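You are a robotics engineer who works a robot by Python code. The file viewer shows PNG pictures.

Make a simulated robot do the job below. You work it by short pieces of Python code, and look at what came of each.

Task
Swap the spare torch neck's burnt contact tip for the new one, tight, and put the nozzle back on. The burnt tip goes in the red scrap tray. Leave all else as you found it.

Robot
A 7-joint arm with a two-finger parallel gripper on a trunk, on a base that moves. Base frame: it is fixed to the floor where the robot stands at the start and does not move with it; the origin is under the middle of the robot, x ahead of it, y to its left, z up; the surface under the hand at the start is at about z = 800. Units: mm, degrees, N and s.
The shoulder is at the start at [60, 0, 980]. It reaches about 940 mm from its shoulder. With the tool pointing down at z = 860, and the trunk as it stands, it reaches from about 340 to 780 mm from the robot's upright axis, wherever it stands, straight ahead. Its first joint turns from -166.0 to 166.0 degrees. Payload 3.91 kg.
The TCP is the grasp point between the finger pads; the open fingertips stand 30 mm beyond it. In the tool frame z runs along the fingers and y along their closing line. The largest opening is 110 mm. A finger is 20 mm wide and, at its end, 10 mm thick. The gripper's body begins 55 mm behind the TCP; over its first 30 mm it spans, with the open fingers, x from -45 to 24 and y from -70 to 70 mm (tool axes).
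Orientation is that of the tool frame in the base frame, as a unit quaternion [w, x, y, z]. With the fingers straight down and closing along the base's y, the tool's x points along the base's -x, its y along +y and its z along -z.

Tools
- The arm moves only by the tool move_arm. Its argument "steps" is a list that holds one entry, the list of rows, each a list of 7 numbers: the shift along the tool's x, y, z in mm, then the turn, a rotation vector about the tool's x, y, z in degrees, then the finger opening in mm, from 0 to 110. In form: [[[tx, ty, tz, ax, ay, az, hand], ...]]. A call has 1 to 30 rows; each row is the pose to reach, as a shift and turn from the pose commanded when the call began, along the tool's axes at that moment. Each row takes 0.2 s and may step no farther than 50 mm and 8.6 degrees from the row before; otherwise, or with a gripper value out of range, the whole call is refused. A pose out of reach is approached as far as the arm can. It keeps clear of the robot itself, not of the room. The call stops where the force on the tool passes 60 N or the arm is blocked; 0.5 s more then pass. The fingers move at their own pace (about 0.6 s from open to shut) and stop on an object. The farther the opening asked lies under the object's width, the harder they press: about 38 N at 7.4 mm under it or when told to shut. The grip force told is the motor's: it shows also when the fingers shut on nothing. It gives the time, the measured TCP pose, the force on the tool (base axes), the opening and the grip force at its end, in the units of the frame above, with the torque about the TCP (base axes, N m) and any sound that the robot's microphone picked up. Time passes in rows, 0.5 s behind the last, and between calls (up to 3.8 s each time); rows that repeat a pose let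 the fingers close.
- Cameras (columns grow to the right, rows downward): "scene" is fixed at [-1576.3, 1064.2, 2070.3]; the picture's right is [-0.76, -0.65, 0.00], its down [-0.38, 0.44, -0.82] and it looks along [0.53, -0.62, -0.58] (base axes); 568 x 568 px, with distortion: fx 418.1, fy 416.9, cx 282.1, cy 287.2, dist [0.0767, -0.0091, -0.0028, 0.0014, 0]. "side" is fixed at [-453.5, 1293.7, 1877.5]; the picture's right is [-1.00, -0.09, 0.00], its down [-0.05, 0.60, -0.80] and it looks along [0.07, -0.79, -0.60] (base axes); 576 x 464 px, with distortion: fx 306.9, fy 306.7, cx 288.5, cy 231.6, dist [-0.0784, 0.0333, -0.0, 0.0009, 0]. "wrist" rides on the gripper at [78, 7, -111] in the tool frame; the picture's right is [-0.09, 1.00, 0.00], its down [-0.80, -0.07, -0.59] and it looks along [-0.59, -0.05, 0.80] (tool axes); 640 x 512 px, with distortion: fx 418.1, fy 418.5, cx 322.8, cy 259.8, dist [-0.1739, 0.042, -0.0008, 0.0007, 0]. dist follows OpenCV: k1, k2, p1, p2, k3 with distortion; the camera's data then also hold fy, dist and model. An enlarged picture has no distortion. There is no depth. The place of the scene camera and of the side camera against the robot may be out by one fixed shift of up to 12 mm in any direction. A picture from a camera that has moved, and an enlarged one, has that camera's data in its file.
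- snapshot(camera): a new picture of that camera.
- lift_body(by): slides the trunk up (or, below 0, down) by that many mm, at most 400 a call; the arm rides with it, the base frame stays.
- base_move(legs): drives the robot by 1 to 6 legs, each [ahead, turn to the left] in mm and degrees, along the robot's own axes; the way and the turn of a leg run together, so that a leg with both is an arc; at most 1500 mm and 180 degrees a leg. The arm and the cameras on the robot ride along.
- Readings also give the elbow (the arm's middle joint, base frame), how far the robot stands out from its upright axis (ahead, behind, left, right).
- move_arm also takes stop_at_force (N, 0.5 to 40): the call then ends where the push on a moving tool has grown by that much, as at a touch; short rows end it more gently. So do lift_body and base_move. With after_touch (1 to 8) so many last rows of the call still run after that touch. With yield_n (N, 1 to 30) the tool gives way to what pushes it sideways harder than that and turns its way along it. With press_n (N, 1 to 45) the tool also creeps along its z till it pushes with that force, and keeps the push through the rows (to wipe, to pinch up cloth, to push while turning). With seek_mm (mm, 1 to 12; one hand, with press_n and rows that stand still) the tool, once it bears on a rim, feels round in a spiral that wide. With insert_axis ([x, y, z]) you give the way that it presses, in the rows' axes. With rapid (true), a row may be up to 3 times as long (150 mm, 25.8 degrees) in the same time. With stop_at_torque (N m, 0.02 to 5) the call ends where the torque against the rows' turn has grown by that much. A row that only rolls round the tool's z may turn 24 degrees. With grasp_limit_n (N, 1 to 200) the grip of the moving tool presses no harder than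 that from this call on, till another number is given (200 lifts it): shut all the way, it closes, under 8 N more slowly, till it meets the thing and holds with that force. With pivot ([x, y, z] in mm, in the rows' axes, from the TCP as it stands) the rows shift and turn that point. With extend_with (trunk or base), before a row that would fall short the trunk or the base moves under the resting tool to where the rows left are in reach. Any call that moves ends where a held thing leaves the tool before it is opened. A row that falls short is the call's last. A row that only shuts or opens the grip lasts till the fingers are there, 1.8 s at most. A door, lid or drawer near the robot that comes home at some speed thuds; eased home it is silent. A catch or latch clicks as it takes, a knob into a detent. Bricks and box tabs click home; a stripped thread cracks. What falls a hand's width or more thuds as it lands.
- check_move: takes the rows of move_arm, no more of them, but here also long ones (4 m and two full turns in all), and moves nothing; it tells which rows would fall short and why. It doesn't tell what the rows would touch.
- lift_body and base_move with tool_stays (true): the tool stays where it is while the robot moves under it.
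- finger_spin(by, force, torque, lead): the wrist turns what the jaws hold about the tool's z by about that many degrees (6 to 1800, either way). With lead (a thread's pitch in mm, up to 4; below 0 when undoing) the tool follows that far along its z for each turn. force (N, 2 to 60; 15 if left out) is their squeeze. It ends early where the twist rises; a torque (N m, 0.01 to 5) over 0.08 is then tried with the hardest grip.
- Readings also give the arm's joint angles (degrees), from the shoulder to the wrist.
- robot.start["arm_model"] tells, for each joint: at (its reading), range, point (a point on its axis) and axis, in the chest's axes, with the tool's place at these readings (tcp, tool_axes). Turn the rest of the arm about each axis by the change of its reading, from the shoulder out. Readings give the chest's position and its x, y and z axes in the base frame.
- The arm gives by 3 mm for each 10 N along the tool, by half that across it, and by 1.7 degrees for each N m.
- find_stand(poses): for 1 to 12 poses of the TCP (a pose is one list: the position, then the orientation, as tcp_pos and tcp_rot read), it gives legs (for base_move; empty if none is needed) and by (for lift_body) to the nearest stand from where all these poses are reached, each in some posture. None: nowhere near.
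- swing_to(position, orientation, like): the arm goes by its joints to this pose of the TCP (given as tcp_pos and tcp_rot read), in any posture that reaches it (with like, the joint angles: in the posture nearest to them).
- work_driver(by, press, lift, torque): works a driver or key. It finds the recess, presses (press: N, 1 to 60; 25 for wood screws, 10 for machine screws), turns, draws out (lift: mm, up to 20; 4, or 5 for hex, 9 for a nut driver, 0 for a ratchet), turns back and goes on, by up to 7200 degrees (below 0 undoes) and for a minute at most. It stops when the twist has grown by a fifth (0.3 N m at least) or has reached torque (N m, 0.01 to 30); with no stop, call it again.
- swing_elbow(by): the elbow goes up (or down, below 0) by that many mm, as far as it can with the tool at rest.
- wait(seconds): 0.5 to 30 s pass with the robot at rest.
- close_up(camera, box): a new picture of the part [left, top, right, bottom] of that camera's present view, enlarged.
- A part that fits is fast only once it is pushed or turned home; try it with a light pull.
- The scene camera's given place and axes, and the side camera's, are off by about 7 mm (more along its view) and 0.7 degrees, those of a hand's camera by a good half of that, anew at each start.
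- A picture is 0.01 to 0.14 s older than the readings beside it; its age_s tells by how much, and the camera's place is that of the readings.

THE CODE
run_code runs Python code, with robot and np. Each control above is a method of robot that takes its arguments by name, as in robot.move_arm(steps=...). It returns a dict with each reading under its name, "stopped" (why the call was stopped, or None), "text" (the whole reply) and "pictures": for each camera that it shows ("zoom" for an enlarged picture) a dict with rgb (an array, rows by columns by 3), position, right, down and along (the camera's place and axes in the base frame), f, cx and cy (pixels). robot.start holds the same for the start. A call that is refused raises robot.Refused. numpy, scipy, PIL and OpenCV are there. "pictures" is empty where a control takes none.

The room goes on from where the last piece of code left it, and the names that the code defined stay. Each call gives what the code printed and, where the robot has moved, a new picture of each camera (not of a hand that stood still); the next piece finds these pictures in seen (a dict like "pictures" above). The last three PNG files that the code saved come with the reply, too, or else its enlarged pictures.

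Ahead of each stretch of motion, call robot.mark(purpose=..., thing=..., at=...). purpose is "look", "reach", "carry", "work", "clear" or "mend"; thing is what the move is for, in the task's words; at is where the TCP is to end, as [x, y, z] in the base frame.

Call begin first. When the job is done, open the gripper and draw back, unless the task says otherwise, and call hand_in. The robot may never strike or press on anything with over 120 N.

Request:
begin()

```text
The code runs in /workdir/runs/start0.
clock: 0.0
tcp_pos: [400.6, -136.4, 1124.9]
tcp_rot: [0.0, 0.001, 1.0, 0.0]
wrist_force: [0.7, 0.3, -0.1]
ft_torque: [-0.01, 0.01, -0.01]
grip_width: 109.8
grasp_force: 0.1
joint angles: [12.0, -3.2, -9.1, 104.5, -0.5, 78.7, -21.1]
elbow: [74.8, -11.7, 1358.8]
trunk travel left (down, up): [-425.0, 185.0]
robot x, y, heading: [-1.1, 2.0, -0.0]
stands out: [452.0, 250.0, 262.0, 258.0]
chest position: [-0.3, -0.1, 979.2]
chest axes: [[1.0, 0.0, 0.0], [0.0, 1.0, 0.0], [0.0, 0.0, 1.0]]
at 0 s; pictures: scene, wrist, side
```

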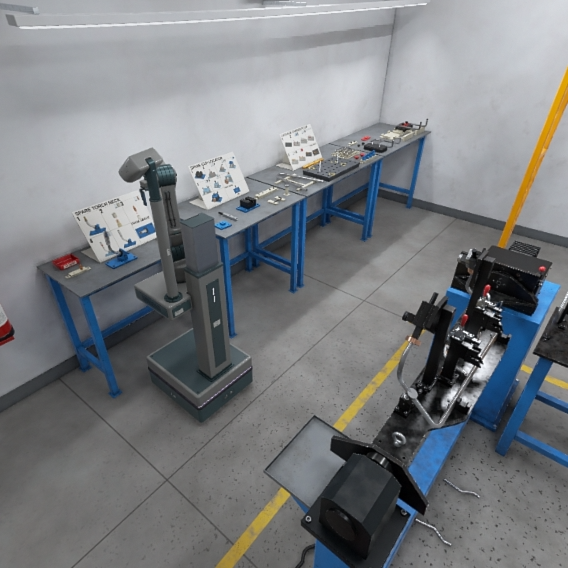

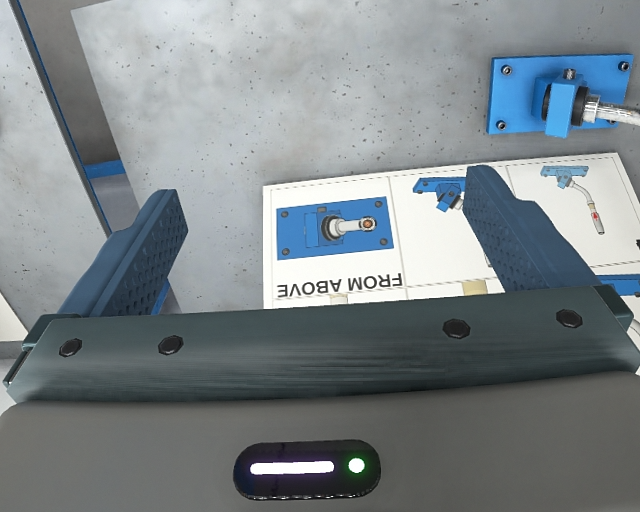

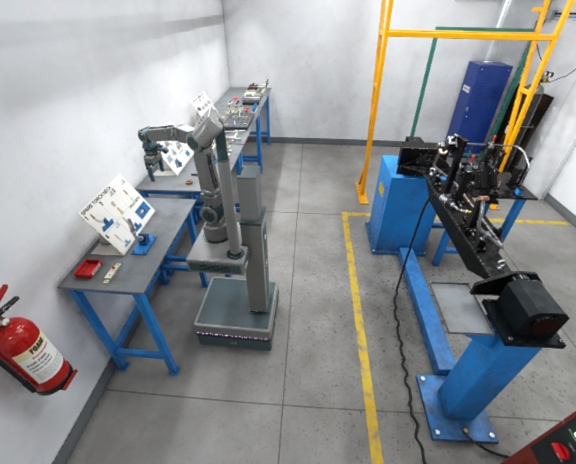

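```python
from PIL import Image
import cv2
print(robot.start.keys())
print(robot.start['arm_model'])
for k,v in robot.start['pictures'].items():
    print(k,{a:(b if a!='rgb' else b.shape) for a,b in v.items()})
def save(r,name):
    p=r['pictures']['zoom'] if 'zoom' in r['pictures'] else list(r['pictures'].values())[0]
    Image.fromarray(p['rgb']).save(name); return p
z1=save(robot.close_up(camera='scene',box=[60,180,170,290]),'z1.png')
z2=save(robot.close_up(camera='side',box=[60,170,180,290]),'z2.png')
z3=save(robot.close_up(camera='scene',box=[45,225,145,295]),'z3.png')
```

```text
dict_keys(['stopped', 'text', 'clock', 'tcp_pos', 'tcp_rot', 'wrist_force', 'ft_torque', 'grip_width', 'grasp_force', 'joint angles', 'elbow', 'trunk travel left (down, up)', 'robot x, y, heading', 'stands out', 'chest position', 'chest axes', 'pictures', 'arm_model'])
{'at': [12.05, -3.22, -9.14, 104.46, -0.52, 78.72, -21.08], 'range': [[-164.0, 164.0], [-84.0, 118.0], [-147.0, 147.0], [2.0, 147.0], [-164.0, 164.0], [-115.0, 115.0], [-172.0, 172.0]], 'point': [[60.0, 0.0, -159.9], [60.0, 0.0, 0.1], [53.7, 1.3, 113.9], [74.3, -9.3, 381.6], [183.5, -51.7, 396.7], [401.3, -135.7, 350.2], [401.3, -135.6, 280.2]], 'axis': [[0.0, 0.0, -1.0], [0.2088, 0.978, 0.0], [-0.055, 0.0117, 0.9984], [0.3612, 0.9324, 0.009], [0.9151, -0.3526, -0.1955], [0.3596, 0.9331, 0.0002], [0.0001, 0.0001, -1.0]], 'slides': [False, False, False, False, False, False, False], 'tcp': [401.4, -135.6, 145.2], 'tool_axes': [[-1.0, 0.0, -0.0001], [0.0, 1.0, 0.0001], [0.0001, 0.0001, -1.0]]}
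scene {'position': array([-1576.3,  1064.2,  2070.3]), 'right': array([-0.7559, -0.6547,  0.    ]), 'down': array([-0.3774,  0.4358, -0.8171]), 'along': array([ 0.5349, -0.6176, -0.5765]), 'f': 418.1, 'cx': 282.1, 'cy': 287.2, 'fy': 416.9, 'dist': array([ 0.0767, -0.0091, -0.0028,  0.0014,  0.    ]), 'model': 'radial', 'age_s': 0.089, 'rgb': (568, 568, 3)}
wrist {'position': array([ 322.2, -128.7, 1236. ]), 'right': array([0.0881, 0.9961, 0.001 ]), 'down': array([ 0.8012, -0.0715,  0.594 ]), 'along': array([ 0.5917, -0.0515, -0.8045]), 'f': 418.1, 'cx': 322.8, 'cy': 259.8, 'fy': 418.5, 'dist': array([-0.1739,  0.042 , -0.0008,  0.0007,  0.    ]), 'model': 'radial', 'age_s': 0.027, 'rgb': (512, 640, 3)}
side {'position': array([-453.5, 1293.7, 1877.5]), 'right': array([-0.9962, -0.0872,  0.    ]), 'down': array([-0.0527,  0.6021, -0.7967]), 'along': array([ 0.0695, -0.7936, -0.6044]), 'f': 306.9, 'cx': 288.5, 'cy': 231.6, 'fy': 306.7, 'dist': array([-0.0784,  0.0333, -0.    ,  0.0009,  0.    ]), 'model': 'radial', 'age_s': 0.062, 'rgb': (464, 576, 3)}
at 0 s; pictures: z1.png, z2.png, z3.png
```

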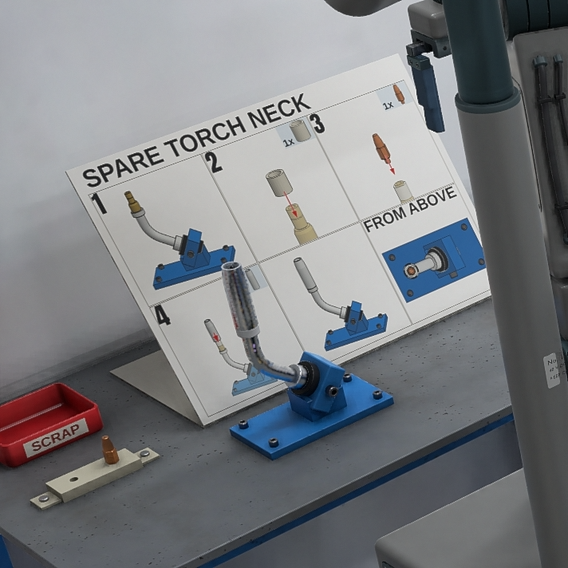

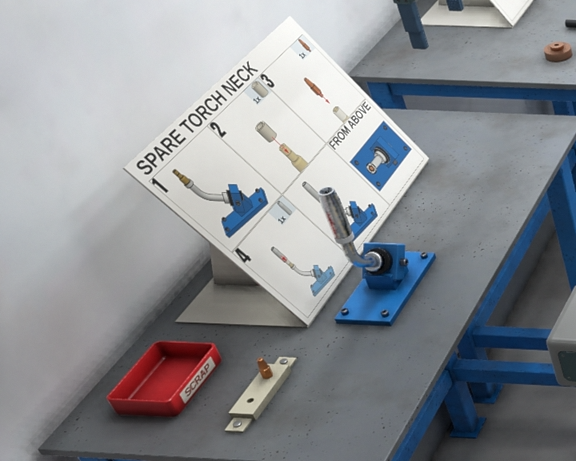

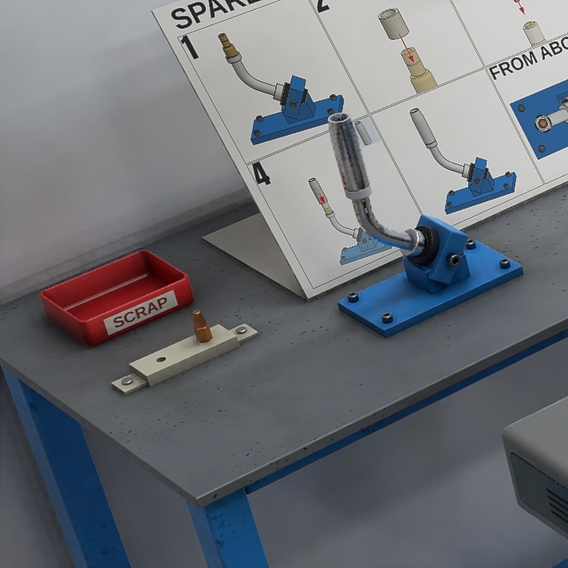

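```python
z4=save(robot.close_up(camera='scene',box=[72,190,160,262]),'z1.png')
z5=save(robot.close_up(camera='scene',box=[95,225,140,270]),'z2.png')
z6=save(robot.close_up(camera='side',box=[115,200,160,245]),'z3.png')
for z in (z4,z5,z6): print({a:(b if a!='rgb' else b.shape) for a,b in z.items()})
```

```text
{'position': array([-1576.3,  1064.2,  2070.3]), 'right': array([-0.7559, -0.6547,  0.    ]), 'down': array([-0.3774,  0.4358, -0.8171]), 'along': array([ 0.5349, -0.6176, -0.5765]), 'f': 2769.0, 'cx': 1368.3, 'cy': 684.1, 'age_s': 0.089, 'rgb': (568, 568, 3)}
{'position': array([-1576.3,  1064.2,  2070.3]), 'right': array([-0.7559, -0.6547,  0.    ]), 'down': array([-0.3774,  0.4358, -0.8171]), 'along': array([ 0.5349, -0.6176, -0.5765]), 'f': 5300.8, 'cx': 2346.9, 'cy': 780.4, 'age_s': 0.089, 'rgb': (568, 568, 3)}
{'position': array([-453.5, 1293.7, 1877.5]), 'right': array([-0.9962, -0.0872,  0.    ]), 'down': array([-0.0527,  0.6021, -0.7967]), 'along': array([ 0.0695, -0.7936, -0.6044]), 'f': 3067.8, 'cx': 1828.9, 'cy': 323.8, 'age_s': 0.062, 'rgb': (461, 576, 3)}
at 0 s; pictures: z1.png, z2.png, z3.png
```

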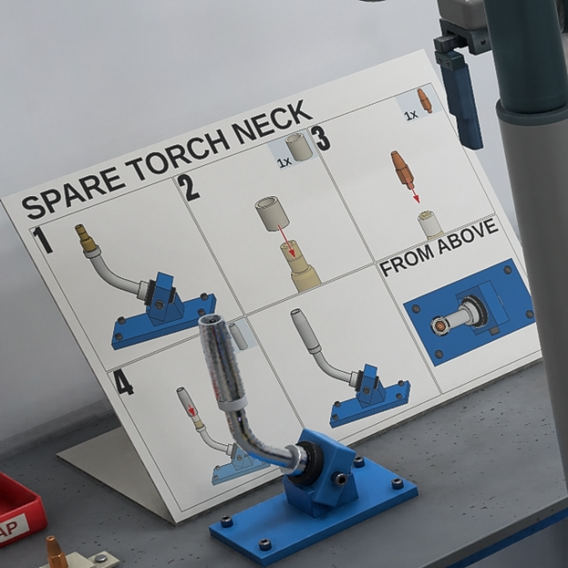

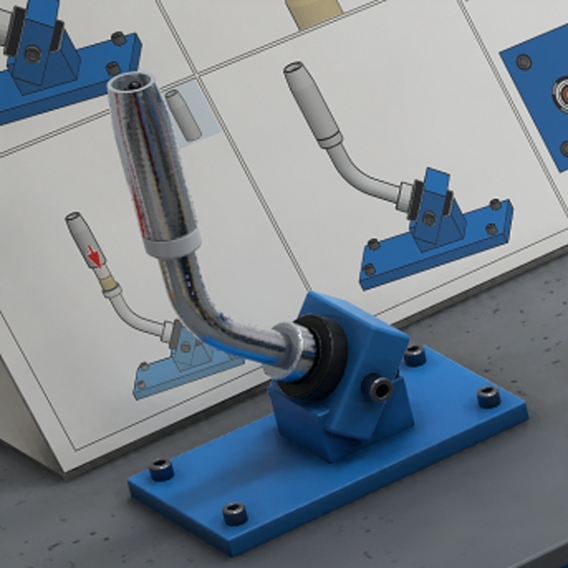

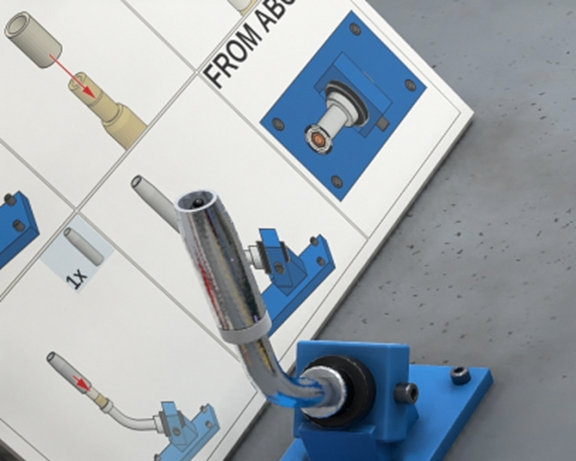

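```python
from scipy.spatial.transform import Rotation as Rot
np.set_printoptions(precision=2,suppress=True,linewidth=150)
def ray(p,uv):
    u,v=uv
    if 'dist' in p and p['dist'] is not None:
        K=np.array([[p['f'],0,p['cx']],[0,p.get('fy',p['f']),p['cy']],[0,0,1.]])
        x,y=cv2.undistortPointsIter(np.array([[[u,v]]],float),K,np.array(p['dist'],float),None,None,(3,100,1e-10))[0,0]
    else:
        x=(u-p['cx'])/p['f']; y=(v-p['cy'])/p.get('fy',p['f'])
    d=np.array(p['along'])+x*np.array(p['right'])+y*np.array(p['down'])
    return np.array(p['position'],float),d/np.linalg.norm(d)
def proj(p,X):
    X=np.atleast_2d(np.array(X,float))-p['position']
    c=np.stack([X@p['right'],X@p['down'],X@p['along']],1)
    K=np.array([[p['f'],0,p['cx']],[0,p.get('fy',p['f']),p['cy']],[0,0,1.]])
    d=np.array(p['dist'],float) if 'dist' in p else np.zeros(5)
    return cv2.projectPoints(c,np.zeros(3),np.zeros(3),K,d)[0][:,0]
def tri(*obs):
    A=np.zeros((3,3));b=np.zeros(3);R=[]
    for p,uv in obs:
        o,d=ray(p,uv);M=np.eye(3)-np.outer(d,d);A+=M;b+=M@o;R.append((o,M))
    X=np.linalg.solve(A,b)
    return X,[round(float(np.linalg.norm(M@(X-o))),2) for o,M in R]
def onz(p,uv,z):
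    o,d=ray(p,uv);return o+d*(z-o[2])/d[2]
print('top',tri((z5,(131,83)),(z6,(197,201))))
print('collar',tri((z5,(172,240)),(z6,(245,325))))
print('setscrew',tri((z5,(380,388)),(z6,(411,393))))
print('bolt back near',tri((z5,(488,392)),(z6,(460,372))))
z7=save(robot.close_up(camera='scene',box=[50,248,98,288]),'z1.png')
z8=save(robot.close_up(camera='side',box=[72,248,130,292]),'z2.png')
w0=robot.start['pictures']['wrist']
z9=save(robot.close_up(camera='wrist',box=[470,30,640,166]),'z3.png')
```

```text
top (array([ 422.47,  171.32, 1036.2 ]), [6.91, 6.91])
collar (array([423.05, 171.25, 961.45]), [7.36, 7.36])
setscrew (array([392.48, 111.28, 873.12]), [7.63, 7.63])
bolt back near (array([396.65,  60.18, 846.54]), [7.92, 7.92])
at 0 s; pictures: z1.png, z2.png, z3.png
```

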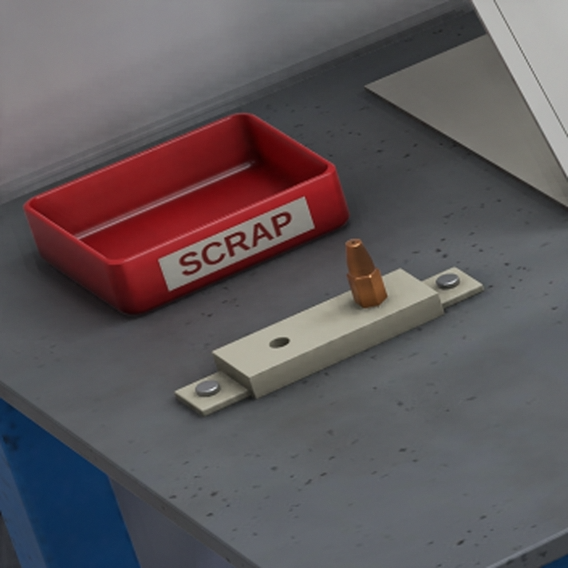

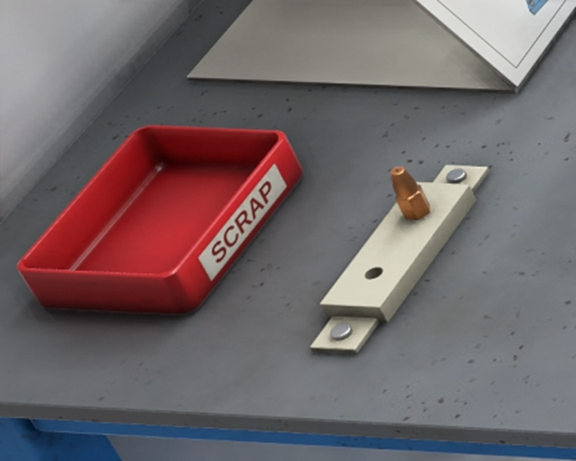

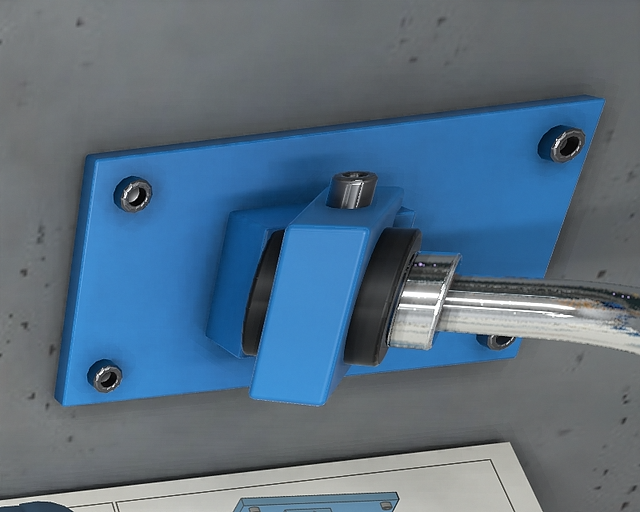

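```python
print('bolt near back s/w',tri((z5,(488,392)),(z9,(133,190))))
print('bolt near back side/w',tri((z6,(460,372)),(z9,(133,190))))
print('bolt near front s/w',tri((z5,(235,508)),(z9,(567,143))))
print('bolt far back s/w',tri((z5,(415,349)),(z9,(106,377))))
print('setscrew s/w',tri((z5,(380,388)),(z9,(354,177))))
print('setscrew side/w',tri((z6,(411,393)),(z9,(354,177))))
print('tip top',tri((z7,(353,242)),(z8,(397,170))))
print('tip base',tri((z7,(370,300)),(z8,(416,212))))
print('hole',tri((z7,(279,343)),(z8,(374,273))))
print('rivet1',tri((z7,(207,386)),(z8,(341,329))))
print('rivet2',tri((z7,(448,279)),(z8,(456,175))))
for a,b in [((26,207),(19,267)),((115,266),(180,278)),((336,166),(285,131)),((241,113),(140,127))]:
    print('tray',tri((z7,a),(z8,b)))
print('card corner TL',tri((z1,(66,171)),(z2,(123,168))))
print('card corner TR',tri((z1,(399,53)),(z2,(291,15))))
print('card corner BL',tri((z1,(203,426)),(z2,(306,326))))
print('table corner',tri((z3,(197,500)),(z2,(382,470))))
za=save(robot.close_up(camera='scene',box=[135,170,185,220]),'z1.png')
zb=save(robot.close_up(camera='side',box=[125,120,195,186]),'z2.png')
```

```text
bolt near back s/w (array([416.87,  47.5 , 821.81]), [5.44, 5.44])
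bolt near back side/w (array([410.73,  37.01, 837.13]), [1.05, 1.05])
bolt near front s/w (array([415.25, 177.17, 821.18]), [5.12, 5.12])
bolt far back s/w (array([474.89,  48.79, 822.3 ]), [5.02, 5.02])
setscrew s/w (array([413.13,  99.43, 848.47]), [5.24, 5.24])
setscrew side/w (array([407.45,  87.32, 862.35]), [1.25, 1.25])
tip top (array([488.54, 318.24, 873.11]), [7.07, 7.07])
tip base (array([489.29, 318.49, 843.07]), [7.32, 7.32])
hole (array([487.24, 361.51, 842.35]), [7.05, 7.05])
rivet1 (array([486.21, 395.75, 837.6 ]), [7.04, 7.04])
rivet2 (array([489.45, 283.65, 836.86]), [7.08, 7.08])
tray (array([648.48, 390.78, 860.95]), [7.77, 7.77])
tray (array([562.71, 391.35, 863.74]), [6.04, 6.04])
tray (array([574.02, 284.41, 862.33]), [7.14, 7.14])
tray (array([650.51, 289.73, 863.26]), [7.66, 7.66])
card corner TL (array([ 641.35,  218.7 , 1090.94]), [6.75, 6.75])
card corner TR (array([ 648.52, -189.07, 1095.67]), [9.38, 9.38])
card corner BL (array([497.15, 213.26, 834.51]), [7.75, 7.75])
table corner (array([281.81, 440.58, 824.75]), [5.17, 5.17])
at 0 s; pictures: z1.png, z2.png
```

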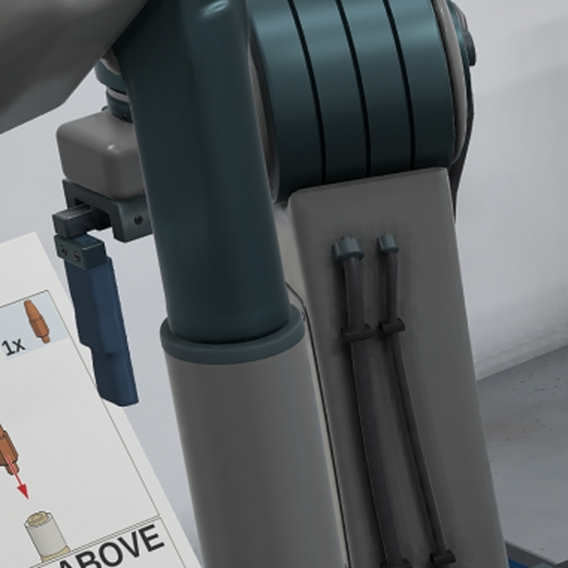

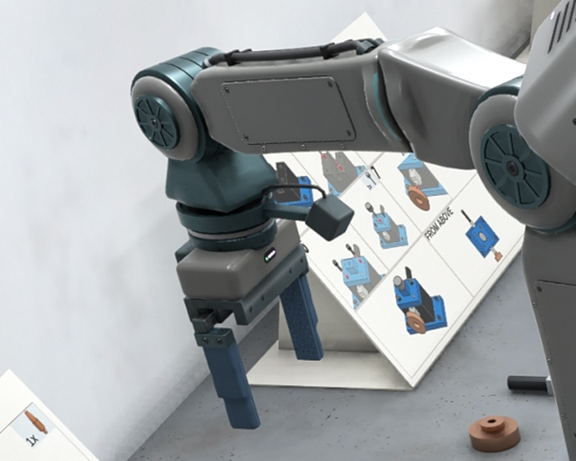

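```python
T=np.array([400.6,-136.4,1124.9])
for nm,z in (('scene',za),('side',zb),('wrist',w0)):
    print(nm)
    for sy in (1,-1):
        pts=[T+[dx,sy*dy,-30] for dx in (-10,10) for dy in (55,65)]
        print(proj(z,pts).round(1).tolist())
zc=save(robot.close_up(camera='scene',box=[135,193,157,215]),'z1.png')
zd=save(robot.close_up(camera='side',box=[145,160,175,184]),'z2.png')
for nm,z in (('scene',zc),('side',zd)):
    print(nm)
    for sy in (1,-1):
        pts=[T+[dx,sy*dy,-30] for dx in (-10,10) for dy in (55,65)]
        print(proj(z,pts).round(1).tolist())
Image.fromarray(w0['rgb']).resize((1280,1024),Image.LANCZOS).save('z3.png')
```

```text
scene
[[149.2, 413.0], [131.7, 419.5], [125.2, 401.7], [107.6, 408.2]]
[[336.5, 343.1], [353.0, 336.9], [312.3, 332.4], [328.8, 326.3]]
side
[[255.3, 453.6], [249.7, 459.7], [230.9, 452.6], [225.2, 458.7]]
[[313.3, 390.3], [318.3, 384.8], [290.1, 389.3], [295.2, 383.9]]
wrist
[[465.1, 172.7], [491.0, 171.3], [460.2, 218.7], [484.4, 217.1]]
[[176.3, 196.2], [152.4, 198.7], [189.8, 239.1], [167.2, 241.0]]
scene
[[316.7, 321.4], [291.7, 330.8], [282.5, 305.4], [257.4, 314.6]]
[[583.5, 221.8], [607.0, 213.1], [549.0, 206.7], [572.5, 198.0]]
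side
[[204.1, 435.2], [191.5, 448.9], [149.2, 432.8], [136.4, 446.5]]
[[334.8, 292.5], [346.0, 280.2], [282.5, 290.3], [294.0, 278.1]]
at 0 s; pictures: z1.png, z2.png, z3.png
```

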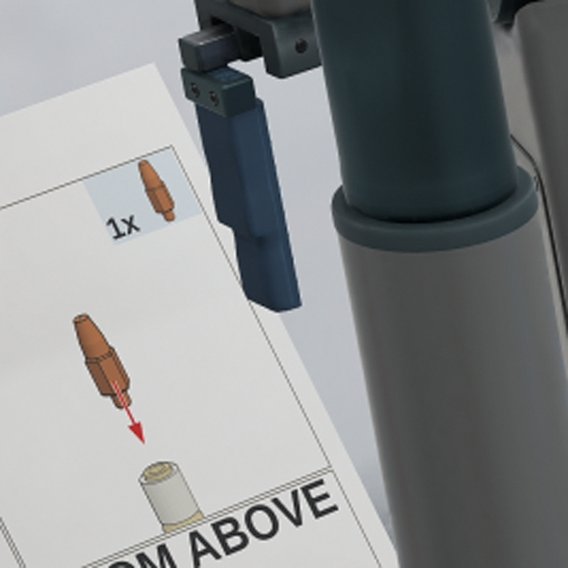

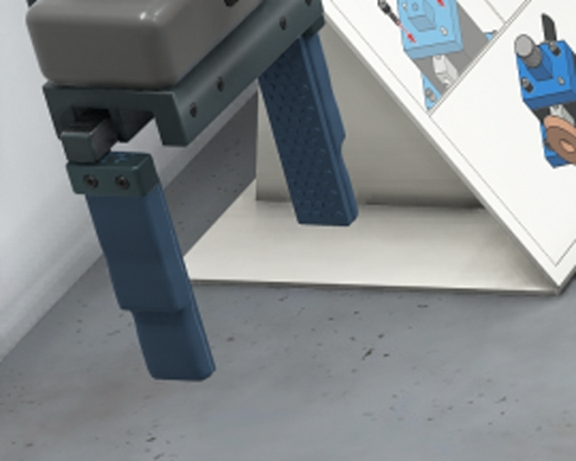

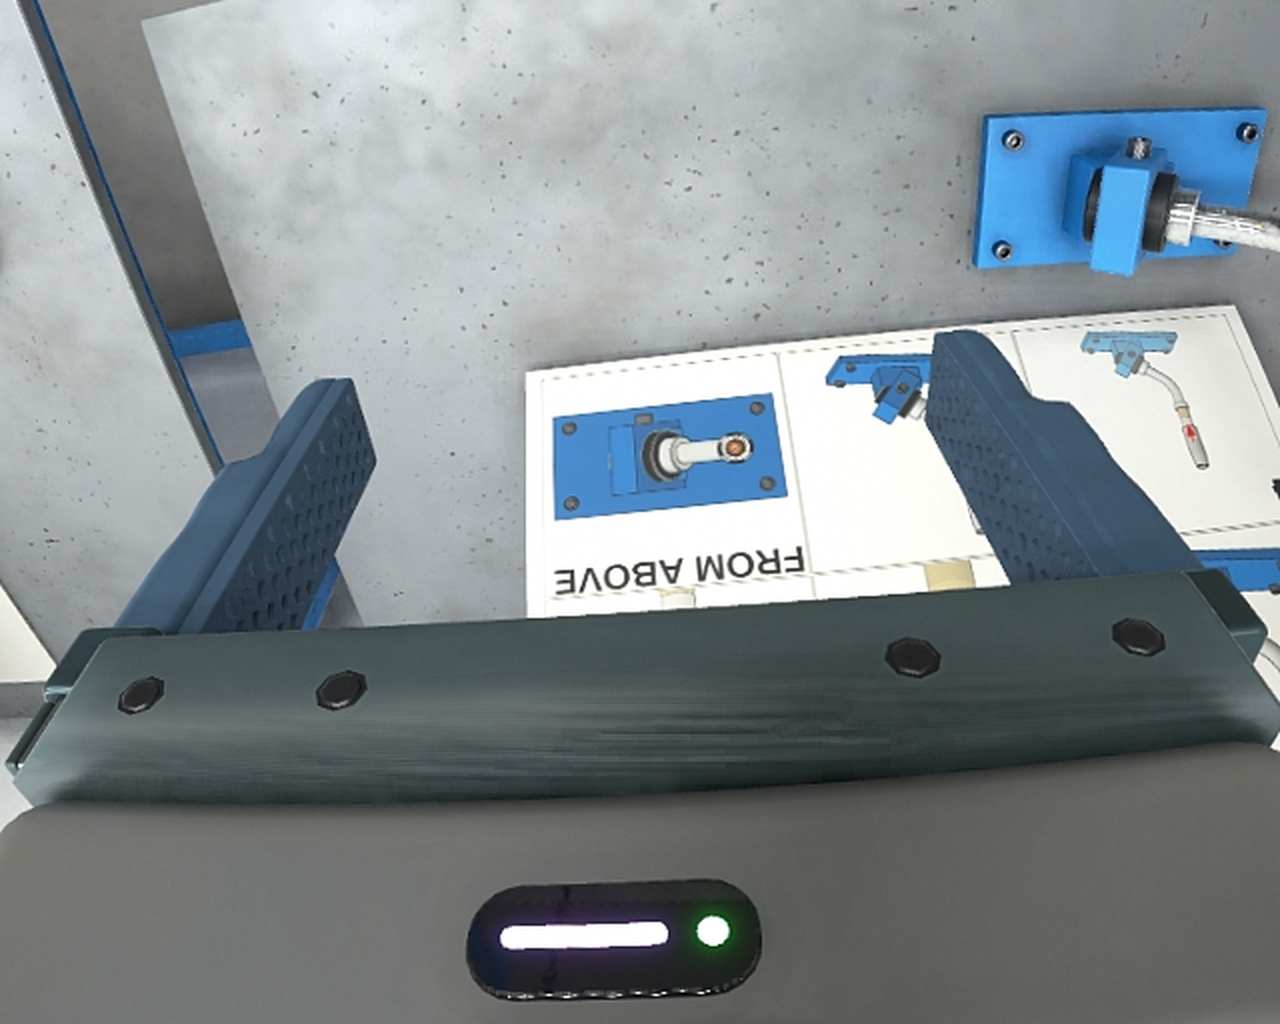

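```python
from scipy.optimize import least_squares
def meta(p): return {k:v for k,v in p.items() if k!='rgb'}
CORR={'scene':np.zeros(6),'side':np.zeros(6),'wrist':np.zeros(6)}
def corr(p,cam,c=None):
    c=CORR[cam] if c is None else c
    A=np.stack([p['right'],p['down'],p['along']],1).astype(float)
    U,_,Vt=np.linalg.svd(A);A=U@Vt
    B=A@Rot.from_rotvec(np.radians(c[:3])).as_matrix()
    q=dict(p);q['right'],q['down'],q['along']=B.T;q['position']=np.array(p['position'],float)+A@c[3:]
    return q
OBS=[]   # cam,pic,uv,name,sigma(px)
KNOWN={} # name:(xyz,sigma)
def add(cam,p,d,s):
    for n,uv in d.items(): OBS.append((cam,meta(p),np.array(uv,float),n,s))
add('scene',z5,{'ntop':(131,83),'set':(380,388),'bNB':(488,392),'bNF':(235,508),'bFB':(415,349),'bFF':(161,464)},2.5)
add('side',z6,{'ntop':(197,201),'set':(411,393),'bNB':(460,372)},2.5)
add('wrist',z9,{'set':(354,177),'bNB':(133,192),'bNF':(567,145),'bFB':(106,377)},2.0)
add('scene',z7,{'ttop':(353,242),'hole':(279,343),'r1':(207,386),'r2':(448,279)},2.5)
add('side',z8,{'ttop':(397,170),'hole':(374,273),'r1':(341,329),'r2':(456,175)},2.5)
add('scene',z1,{'cTL':(66,171),'cTR':(399,53),'cBL':(203,426)},2)
add('side',z2,{'cTL':(123,168),'cTR':(291,15),'cBL':(306,326),'cBR':(429,160),'bNF':(385,312),'bFF':(345,311)},2)
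add('wrist',w0,{'cBR':(263,185.5),'cBL':(616,153)},1.5)
add('wrist',w0,{'f+in+':(467.5,166),'f+in-':(462.5,211),'f-in+':(176.3,189.3),'f-in-':(188,231)},1.0)
add('scene',zc,{'f+in+':(301,305)},4)
add('side',zd,{'f+in+':(215,372),'f-in+':(347,225),'f-in-':(298,223)},4)
for n,(dx,dy) in {'f+in+':(-10,54.9),'f+in-':(10,54.9),'f-in+':(-10,-54.9),'f-in-':(10,-54.9)}.items(): KNOWN[n]=(T+[dx,dy,-30],0.5)
P={}
def bundle(verbose=True):
    names=sorted({o[3] for o in OBS})
    x0=[CORR[c] for c in CORR]
    for n in names:
        if n in KNOWN: x0.append(KNOWN[n][0])
        elif n in P: x0.append(P[n])
        else: x0.append(tri(*[(corr(o[1],o[0]),o[2]) for o in OBS if o[3]==n])[0])
    x0=np.concatenate(x0)
    sig={'scene':[.5]*3+[8]*3,'side':[.5]*3+[8]*3,'wrist':[.3]*3+[2.5]*3}
    def f(x):
        C={c:x[6*i:6*i+6] for i,c in enumerate(CORR)};X=dict(zip(names,x[18:].reshape(-1,3)))
        r=[(proj(corr(p,c,C[c]),X[n])[0]-uv)/s for c,p,uv,n,s in OBS]
        r+=[C[c]/sig[c] for c in C]+[(X[n]-KNOWN[n][0])/KNOWN[n][1] for n in names if n in KNOWN]
        return np.concatenate(r)
    s=least_squares(f,x0,loss='soft_l1',f_scale=2)
    cov=np.linalg.inv(s.jac.T@s.jac);sd=np.sqrt(np.diag(cov))
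    for i,c in enumerate(CORR): CORR[c]=s.x[6*i:6*i+6]; print(c,CORR[c],sd[6*i:6*i+6])
    for i,n in enumerate(names):
        P[n]=s.x[18+3*i:21+3*i]
        if verbose: print(n,P[n],sd[18+3*i:21+3*i])
    r=f(s.x)
    for i,o in enumerate(OBS):
        if np.abs(r[2*i:2*i+2]).max()>2: print('resid',o[0],o[3],r[2*i:2*i+2]*o[4])
bundle()
```

```text
scene [-0.05  0.15 -0.2   1.01  1.16 -2.16] [0.18 0.17 0.25 7.29 7.28 7.22]
side [-0.61 -0.12 -0.23 -2.49  2.07  4.36] [0.22 0.22 0.24 6.62 6.79 6.33]
wrist [-0.16  0.05 -0.04 -0.45  2.19  1.72] [0.26 0.26 0.2  0.87 0.8  0.91]
bFB [477.19  47.01 815.57] [1.88 1.49 2.13]
bFF [472.32 178.59 816.18] [5.78 3.31 4.18]
bNB [419.18  45.68 814.49] [1.67 1.41 1.84]
bNF [416.82 176.01 815.36] [1.92 1.69 2.01]
cBL [519.9  202.34 803.1 ] [2.64 2.1  2.74]
cBR [ 534.41 -216.46  800.74] [3.61 2.92 5.6 ]
cTL [ 668.84  206.4  1062.93] [6.71 4.32 4.26]
cTR [ 678.79 -209.66 1064.95] [7.61 6.44 4.63]
f+in+ [ 390.85  -81.38 1094.91] [0.41 0.41 0.46]
f+in- [ 410.43  -81.37 1094.84] [0.42 0.42 0.47]
f-in+ [ 390.79 -191.22 1095.01] [0.41 0.43 0.47]
f-in- [ 410.21 -191.6  1094.86] [0.45 0.44 0.46]
hole [510.32 352.75 811.56] [4.57 2.79 3.91]
ntop [ 444.06  159.61 1009.24] [3.25 2.5  2.49]
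r1 [509.14 387.6  806.88] [4.75 2.82 4.1 ]
r2 [512.95 273.47 805.55] [4.29 2.77 3.63]
set [414.51  97.96 842.14] [1.63 1.43 1.76]
ttop [511.76 308.68 842.74] [4.31 2.71 3.6 ]
at 0 s; pictures: none, as the robot has not moved
```

```python
def RfromQ(q): return Rot.from_quat([q[1],q[2],q[3],q[0]]).as_matrix()
R0=np.diag([-1.,1,-1])
def Rz(a): return Rot.from_euler('z',a,degrees=True).as_matrix()
def RY(a): return Rz(a)@R0      # fingers down, yawed by a about base z
class S: pass
S.last=robot.start; S.p=np.array(robot.start['tcp_pos'],float); S.R=RfromQ(robot.start['tcp_rot']); S.g=110
LOG=[]
def show(r):
    S.last=r;LOG.append(r)
    print(r['text'])
    return r
def sync(r=None):
    r=r or S.last
    S.p=np.array(r['tcp_pos'],float);S.R=RfromQ(r['tcp_rot'])
def rows_for(poses):
    rows=[]
    for p,R,g in poses:
        t=S.R.T@(np.array(p,float)-S.p);a=np.degrees(Rot.from_matrix(S.R.T@R).as_rotvec())
        rows.append([float(round(v,3)) for v in (*t,*a,g)])
    return rows
def run(poses,**kw):
    r=robot.move_arm(steps=[rows_for(poses)],**kw);show(r)
    if r['stopped'] or any(k in kw for k in('press_n','yield_n')): sync(r)
    else: S.p=np.array(poses[-1][0],float);S.R=poses[-1][1]
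    S.g=poses[-1][2]
    return r
def path(pts,R=None,g=None,n=None,vmax=42,blend=40,gspan=(0,1),rspan=(0,1)):
    """smooth rows through way points (corners rounded), eased at both ends"""
    R=S.R if R is None else R; g=S.g if g is None else g
    W=[S.p]+[np.array(p,float) for p in pts];D=[W[0]]
    for i in range(1,len(W)-1):
        a,b,c=W[i-1:i+2];la,lc=np.linalg.norm(a-b),np.linalg.norm(c-b)
        a2=b+(a-b)*min(blend/la,.5);c2=b+(c-b)*min(blend/lc,.5)
        D+=[(1-t)**2*a2+2*t*(1-t)*b+t*t*c2 for t in np.linspace(0,1,15)]
    D=np.array(D+[W[-1]]);s=np.r_[0,np.cumsum(np.linalg.norm(np.diff(D,axis=0),axis=1)+1e-9)]
    rv=Rot.from_matrix(S.R.T@R).as_rotvec();ang=np.degrees(np.linalg.norm(rv))
    if n is None: n=int(np.ceil(max(s[-1]*1.35/vmax,ang*1.35/8/(rspan[1]-rspan[0]),2)))
    tt=np.linspace(0,1,1001);v=np.clip(np.minimum(tt,1-tt)/.25,0,1);u=np.cumsum(v);u=(u-u[0])/(u[-1]-u[0])
    out=[]
    for k in range(1,n+1):
        w=np.interp(k/n,tt,u);p=np.array([np.interp(w*s[-1],s,D[:,j]) for j in range(3)])
        wr=np.clip((w-rspan[0])/(rspan[1]-rspan[0]),0,1);wg=np.clip((w-gspan[0])/(gspan[1]-gspan[0]),0,1)
        out.append((p,S.R@Rot.from_rotvec(rv*wr).as_matrix(),S.g+(g-S.g)*wg))
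    return out
tgt=[444,160,1082]
ps=path([tgt],R=R0,g=50)
print(robot.check_move(steps=[rows_for(ps)])['text'])
robot.mark(purpose='reach',thing='nozzle',at=tgt)
r1=run(ps)
```

```text
every row is in reach
clock: 2.8
tcp_pos: [442.9, 161.7, 1081.8]
tcp_rot: [0.0, 0.0, 1.0, 0.0]
wrist_force: [0.0, -0.5, -0.2]
ft_torque: [0.02, 0.01, -0.03]
grip_width: 49.7
grasp_force: 0.0
joint angles: [-9.3, 5.2, 14.5, 102.3, -1.3, 72.7, 24.0]
elbow: [129.5, 22.4, 1355.1]
joints allow a turn about the tool's z of: [150.0, -200.0]
trunk travel left (down, up): [-425.0, 185.0]
robot x, y, heading: [-1.1, 2.0, -0.0]
stands out: [495.0, 250.0, 262.0, 258.0]
chest position: [-0.3, 0.1, 979.2]
chest axes: [[1.0, 0.0, 0.0], [0.0, 1.0, -0.0002], [0.0, 0.0002, 1.0]]
at 3 s; pictures: scene, wrist, side
```

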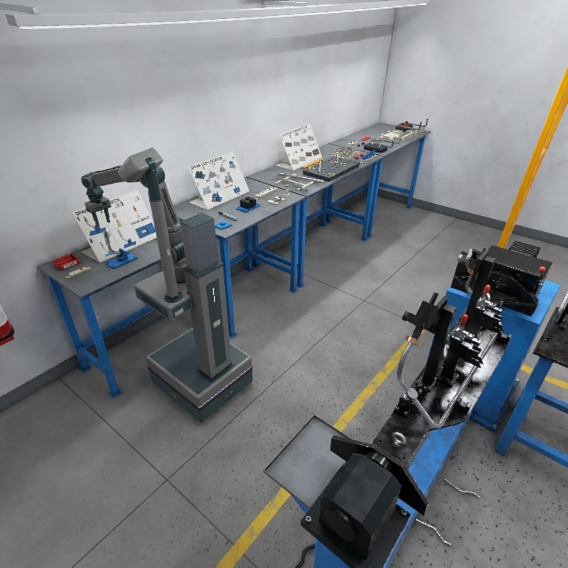

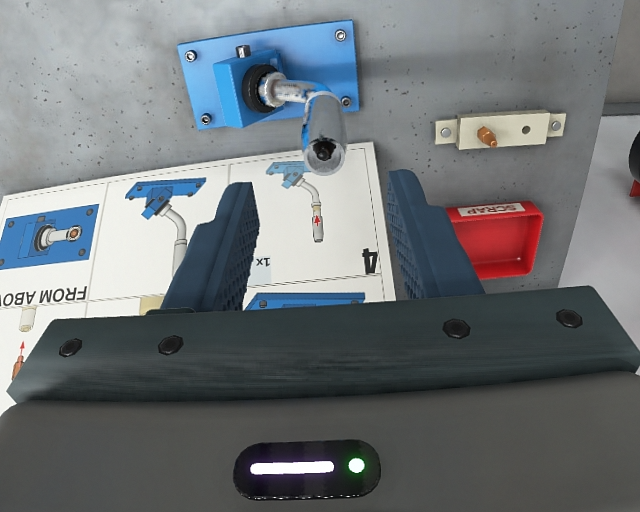

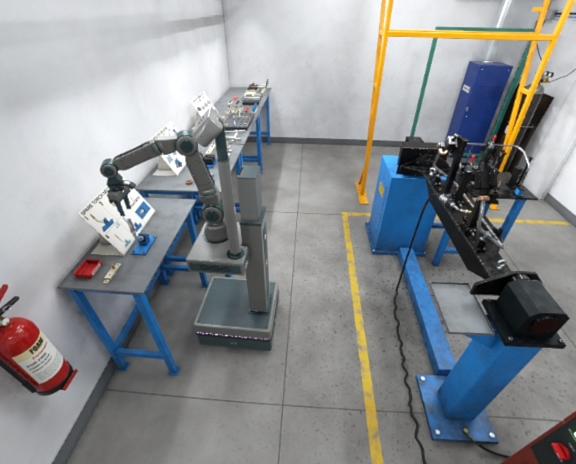

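```python
w1=seen['wrist']
print(meta(w1))
a1=save(robot.close_up(camera='wrist',box=[215,75,425,243]),'z1.png')
a2=save(robot.close_up(camera='wrist',box=[165,5,375,173]),'z2.png')
a3=save(robot.close_up(camera='wrist',box=[425,75,575,195]),'z3.png')
```

```text
{'position': array([ 365.7,  168.9, 1193. ]), 'right': array([ 0.09,  1.  , -0.  ]), 'down': array([ 0.8 , -0.07,  0.59]), 'along': array([ 0.59, -0.05, -0.81]), 'f': 418.1, 'cx': 322.8, 'cy': 259.8, 'fy': 418.5, 'dist': array([-0.17,  0.04, -0.  ,  0.  ,  0.  ]), 'model': 'radial', 'age_s': 0.037}
at 3 s; pictures: z1.png, z2.png, z3.png
```

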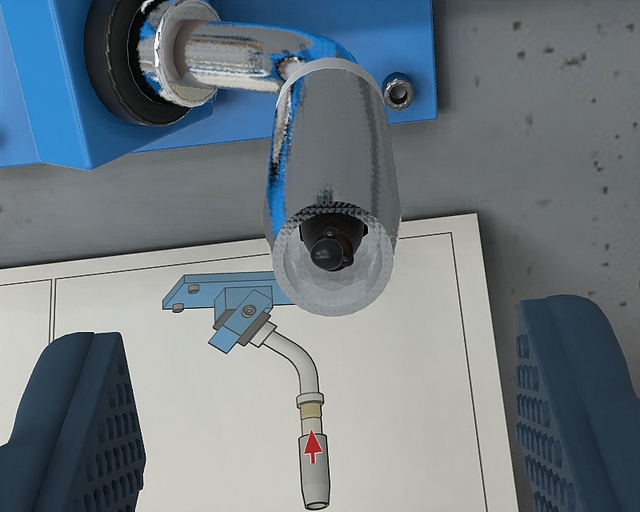

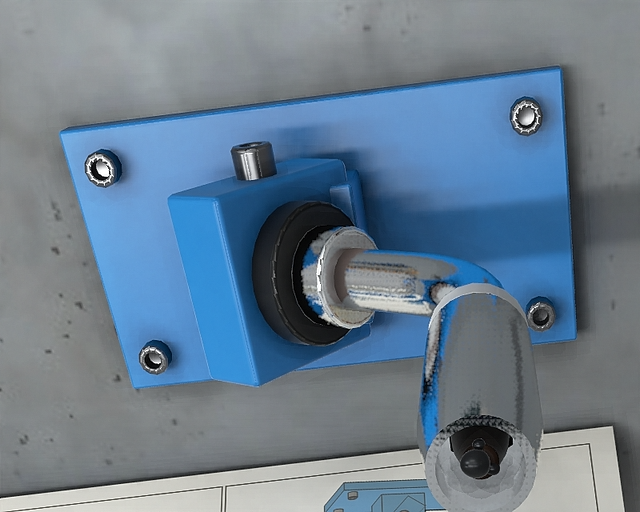

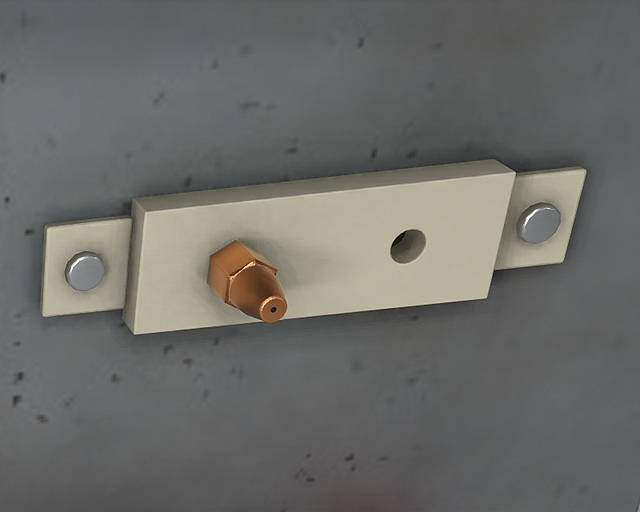

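```python
np.set_printoptions(precision=3,suppress=True,linewidth=150)
print(meta(w1)); print(meta(a1)); print(meta(r1['pictures']['wrist']));print(r1['tcp_pos'],r1['tcp_rot'])
add('wrist',a2,{'bNB':(102,169),'bNF':(526,117),'bFB':(154,358),'bFF':(541,314),'set':(251,146),'cBL':(611,427)},1.5)
add('wrist',a1,{'ntop':(333,259),'g+in+':(519,301),'g-in+':(121,333),'g-in-':(145,477)},2)
add('wrist',a3,{'ttop':(273,309),'hole':(408,246),'r1':(541,223),'r2':(86,271)},1.5)
T1=np.array(r1['tcp_pos'])
for n,(dx,dy) in {'g+in+':(-10,24.85),'g-in+':(-10,-24.85),'g-in-':(10,-24.85)}.items(): KNOWN[n]=(T1+[dx,dy,-30],0.6)
bundle()
b1=save(robot.close_up(camera='scene',box=[88,205,128,245]),'z1.png')
b2=save(robot.close_up(camera='side',box=[102,185,157,229]),'z2.png')
b3=save(robot.close_up(camera='wrist',box=[270,85,390,181]),'z3.png')
```

```text
{'position': array([ 365.7,  168.9, 1193. ]), 'right': array([ 0.086,  0.996, -0.001]), 'down': array([ 0.802, -0.069,  0.593]), 'along': array([ 0.591, -0.051, -0.805]), 'f': 418.1, 'cx': 322.8, 'cy': 259.8, 'fy': 418.5, 'dist': array([-0.174,  0.042, -0.001,  0.001,  0.   ]), 'model': 'radial', 'age_s': 0.037}
{'position': array([ 365.7,  168.9, 1193. ]), 'right': array([ 0.086,  0.996, -0.001]), 'down': array([ 0.802, -0.069,  0.593]), 'along': array([ 0.591, -0.051, -0.805]), 'f': 1211.6, 'cx': 328.9, 'cy': 560.5, 'age_s': 0.037}
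Traceback (most recent call last):
  File "code9", line 3, in <module>
    print(meta(w1)); print(meta(a1)); print(meta(r1['pictures']['wrist']));print(r1['tcp_pos'],r1['tcp_rot'])
                                                 ~~~~~~~~~~~~~~^^^^^^^^^
KeyError: 'wrist'
at 3 s; pictures: none, as the robot has not moved
```

```python
print(r1['tcp_pos'],r1['tcp_rot'],r1['pictures'].keys())
add('wrist',a2,{'bNB':(102,169),'bNF':(526,117),'bFB':(154,358),'bFF':(541,314),'set':(251,146),'cBL':(611,427)},1.5)
add('wrist',a1,{'ntop':(333,259),'g+in+':(519,301),'g-in+':(121,333),'g-in-':(145,477)},2)
add('wrist',a3,{'ttop':(273,309),'hole':(408,246),'r1':(541,223),'r2':(86,271)},1.5)
T1=np.array(r1['tcp_pos'])
for n,(dx,dy) in {'g+in+':(-10,24.85),'g-in+':(-10,-24.85),'g-in-':(10,-24.85)}.items(): KNOWN[n]=(T1+[dx,dy,-30],0.6)
bundle()
b1=save(robot.close_up(camera='scene',box=[88,205,128,245]),'z1.png')
b2=save(robot.close_up(camera='side',box=[102,185,157,229]),'z2.png')
b3=save(robot.close_up(camera='wrist',box=[270,85,390,181]),'z3.png')
```

```text
[442.9, 161.7, 1081.8] [0.0, 0.0, 1.0, 0.0] dict_keys([])
scene [ -0.108   0.149  -0.294   3.773   1.37  -12.208] [0.163 0.176 0.185 7.293 7.252 6.9  ]
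side [-0.572 -0.08  -0.313  1.133  4.977 -6.174] [0.199 0.206 0.182 6.173 6.963 4.665]
wrist [-0.169  0.138 -0.122 -0.46   1.533  1.191] [0.245 0.177 0.11  0.618 0.734 0.828]
bFB [477.419  49.212 811.938] [1.298 1.138 1.382]
bFF [473.653 180.684 812.284] [1.342 0.943 2.055]
bNB [419.329  47.708 811.097] [1.226 1.115 1.294]
bNF [416.179 178.897 812.264] [1.19  0.95  1.667]
cBL [518.906 204.61  800.213] [1.559 0.998 2.452]
cBR [ 535.122 -216.42   797.919] [3.496 2.662 5.452]
cTL [ 670.841  208.871 1060.375] [6.331 4.096 3.993]
cTR [ 679.83  -208.315 1063.223] [7.594 6.343 4.623]
f+in+ [ 390.46   -81.002 1094.535] [0.382 0.422 0.49 ]
f+in- [ 409.982  -81.124 1094.696] [0.476 0.426 0.483]
f-in+ [ 390.469 -191.154 1094.775] [0.384 0.4   0.461]
f-in- [ 409.931 -191.513 1094.635] [0.479 0.407 0.478]
g+in+ [ 433.356  186.62  1052.011] [0.411 0.354 0.575]
g-in+ [ 433.463  136.393 1052.149] [0.421 0.365 0.592]
g-in- [ 454.512  135.944 1052.79 ] [0.647 0.407 0.81 ]
hole [511.074 355.77  807.8  ] [1.255 0.926 2.013]
ntop [ 444.474  162.472 1007.331] [0.793 0.451 1.552]
r1 [509.822 390.606 802.795] [1.258 0.98  2.051]
r2 [512.765 276.699 802.53 ] [1.33  0.872 2.017]
set [413.706 100.206 839.223] [1.099 0.968 1.344]
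ttop [511.985 311.715 839.457] [1.174 0.826 1.901]
at 3 s; pictures: z1.png, z2.png, z3.png
```

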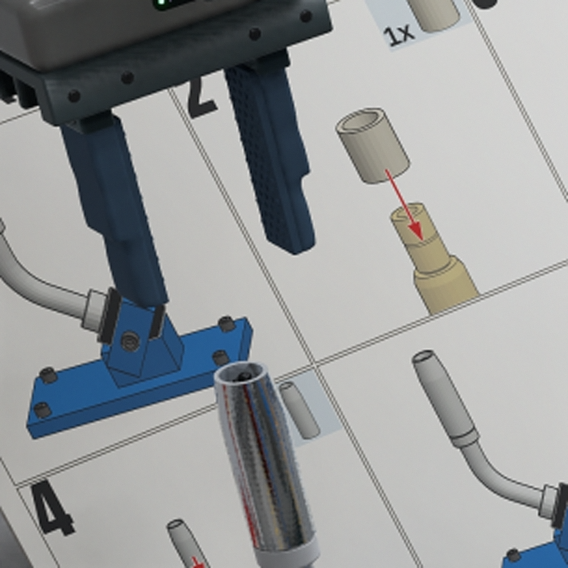

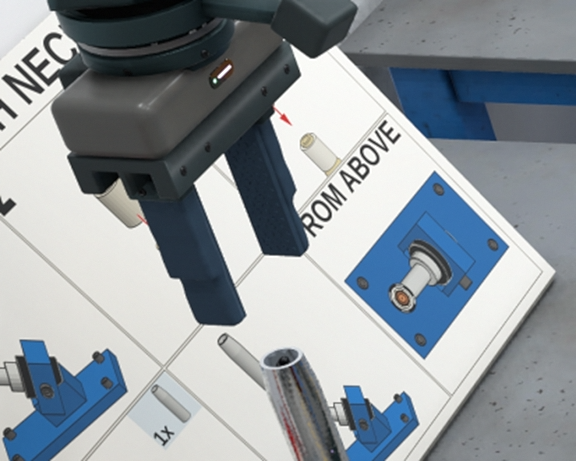

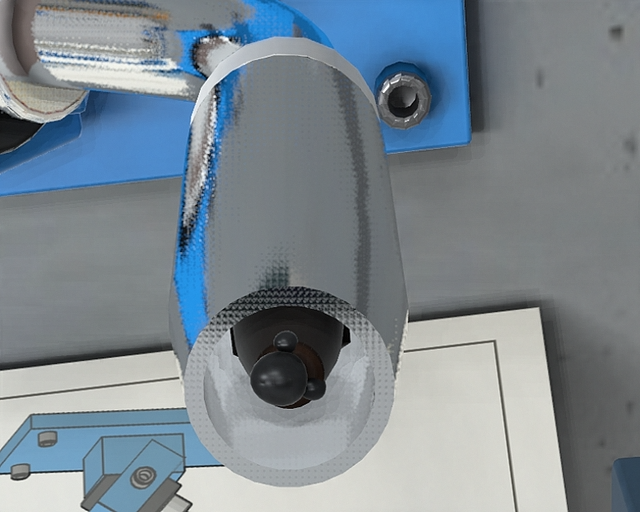

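```python
def circ(c,r,n=60):
    a=np.linspace(0,2*np.pi,n);return np.array(c,float)+np.stack([r*np.cos(a),r*np.sin(a),0*a],1)
def overlay(p,cam,curves,name,scale=1):
    im=np.ascontiguousarray(p['rgb']).copy()
    if scale!=1: im=cv2.resize(im,None,fx=scale,fy=scale,interpolation=cv2.INTER_CUBIC)
    q=corr(p,cam)
    for c in curves:
        uv=(proj(q,c)+.5)*scale-.5
        cv2.polylines(im,[np.round(uv*16).astype(np.int32)],False,(0,255,0),1,cv2.LINE_AA,4)
    Image.fromarray(im).save(name)
N=P['ntop'].copy()
cv=[circ(N,9.6),circ(N-[0,0,22],12),circ(N-[0,0,72],12),circ(N-[0,0,72],13),circ(N-[0,0,78],13)]
overlay(b3,'wrist',cv,'z1.png');overlay(z5,'scene',cv,'z2.png');overlay(z6,'side',cv,'z3.png')
```

```text
at 3 s; pictures: z1.png, z2.png, z3.png
```

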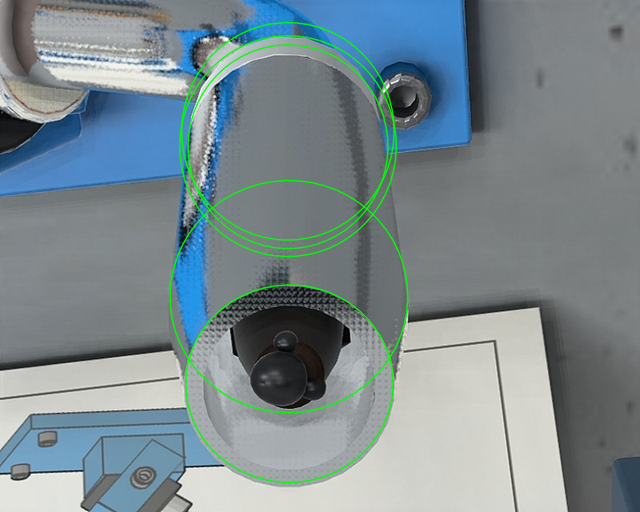

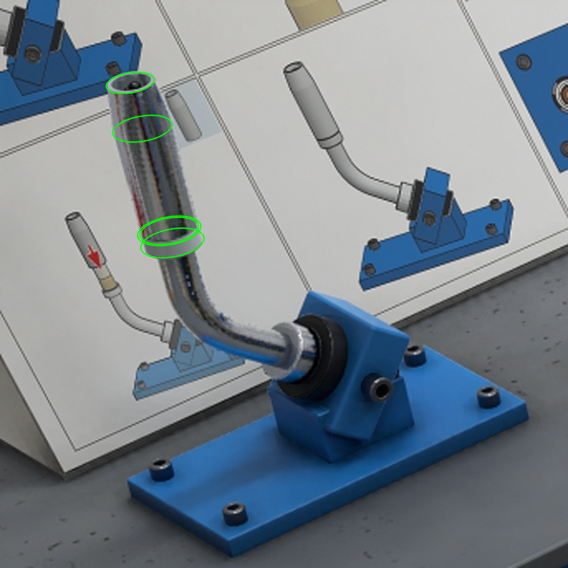

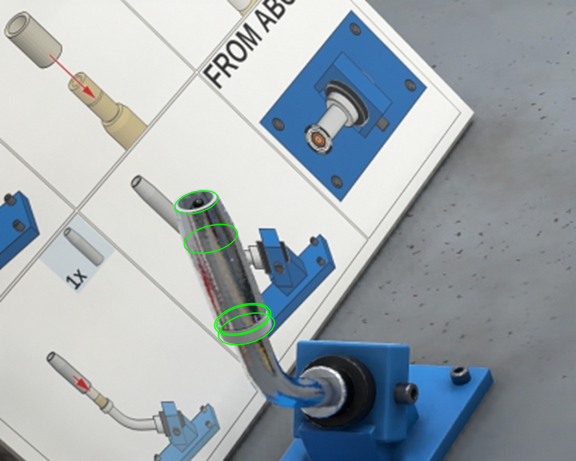

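```python
S.p=np.array([443.3,161.7,1081.8])
tgt=[444.5,162.5,986]
robot.mark(purpose='reach',thing='nozzle',at=tgt)
r2=run(path([tgt],R=R0,g=36,vmax=28))
w2=robot.snapshot(camera='wrist')['pictures']['wrist'];print(meta(w2))
c1=save(robot.close_up(camera='wrist',box=[220,130,440,306]),'z1.png')
c2=save(robot.close_up(camera='scene',box=[88,215,133,260]),'z2.png')
c3=save(robot.close_up(camera='side',box=[105,198,160,242]),'z3.png')
```

```text
clock: 4.4
tcp_pos: [444.3, 162.2, 985.6]
tcp_rot: [-0.001, 0.0, 1.0, -0.001]
wrist_force: [0.5, 0.2, 0.1]
ft_torque: [-0.02, -0.02, 0.0]
grip_width: 35.6
grasp_force: 0.1
joint angles: [-10.0, 10.2, 14.3, 112.6, -3.0, 57.6, 25.6]
elbow: [161.9, 27.5, 1349.8]
joints allow a turn about the tool's z of: [150.0, -260.0]
trunk travel left (down, up): [-425.0, 185.0]
robot x, y, heading: [-1.1, 2.0, -0.0]
stands out: [501.0, 250.0, 262.0, 258.0]
chest position: [-0.1, 0.1, 979.2]
chest axes: [[1.0, 0.0, -0.0002], [0.0, 1.0, -0.0002], [0.0002, 0.0002, 1.0]]
{'position': array([ 366.7,  169.9, 1097.7]), 'right': array([ 0.086,  0.996, -0.002]), 'down': array([ 0.802, -0.068,  0.594]), 'along': array([ 0.591, -0.053, -0.805]), 'f': 418.1, 'cx': 322.8, 'cy': 259.8, 'fy': 418.5, 'dist': array([-0.174,  0.042, -0.001,  0.001,  0.   ]), 'model': 'radial', 'age_s': 0.026}
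at 4 s; pictures: scene, wrist, side, z1.png, z2.png, z3.png
```

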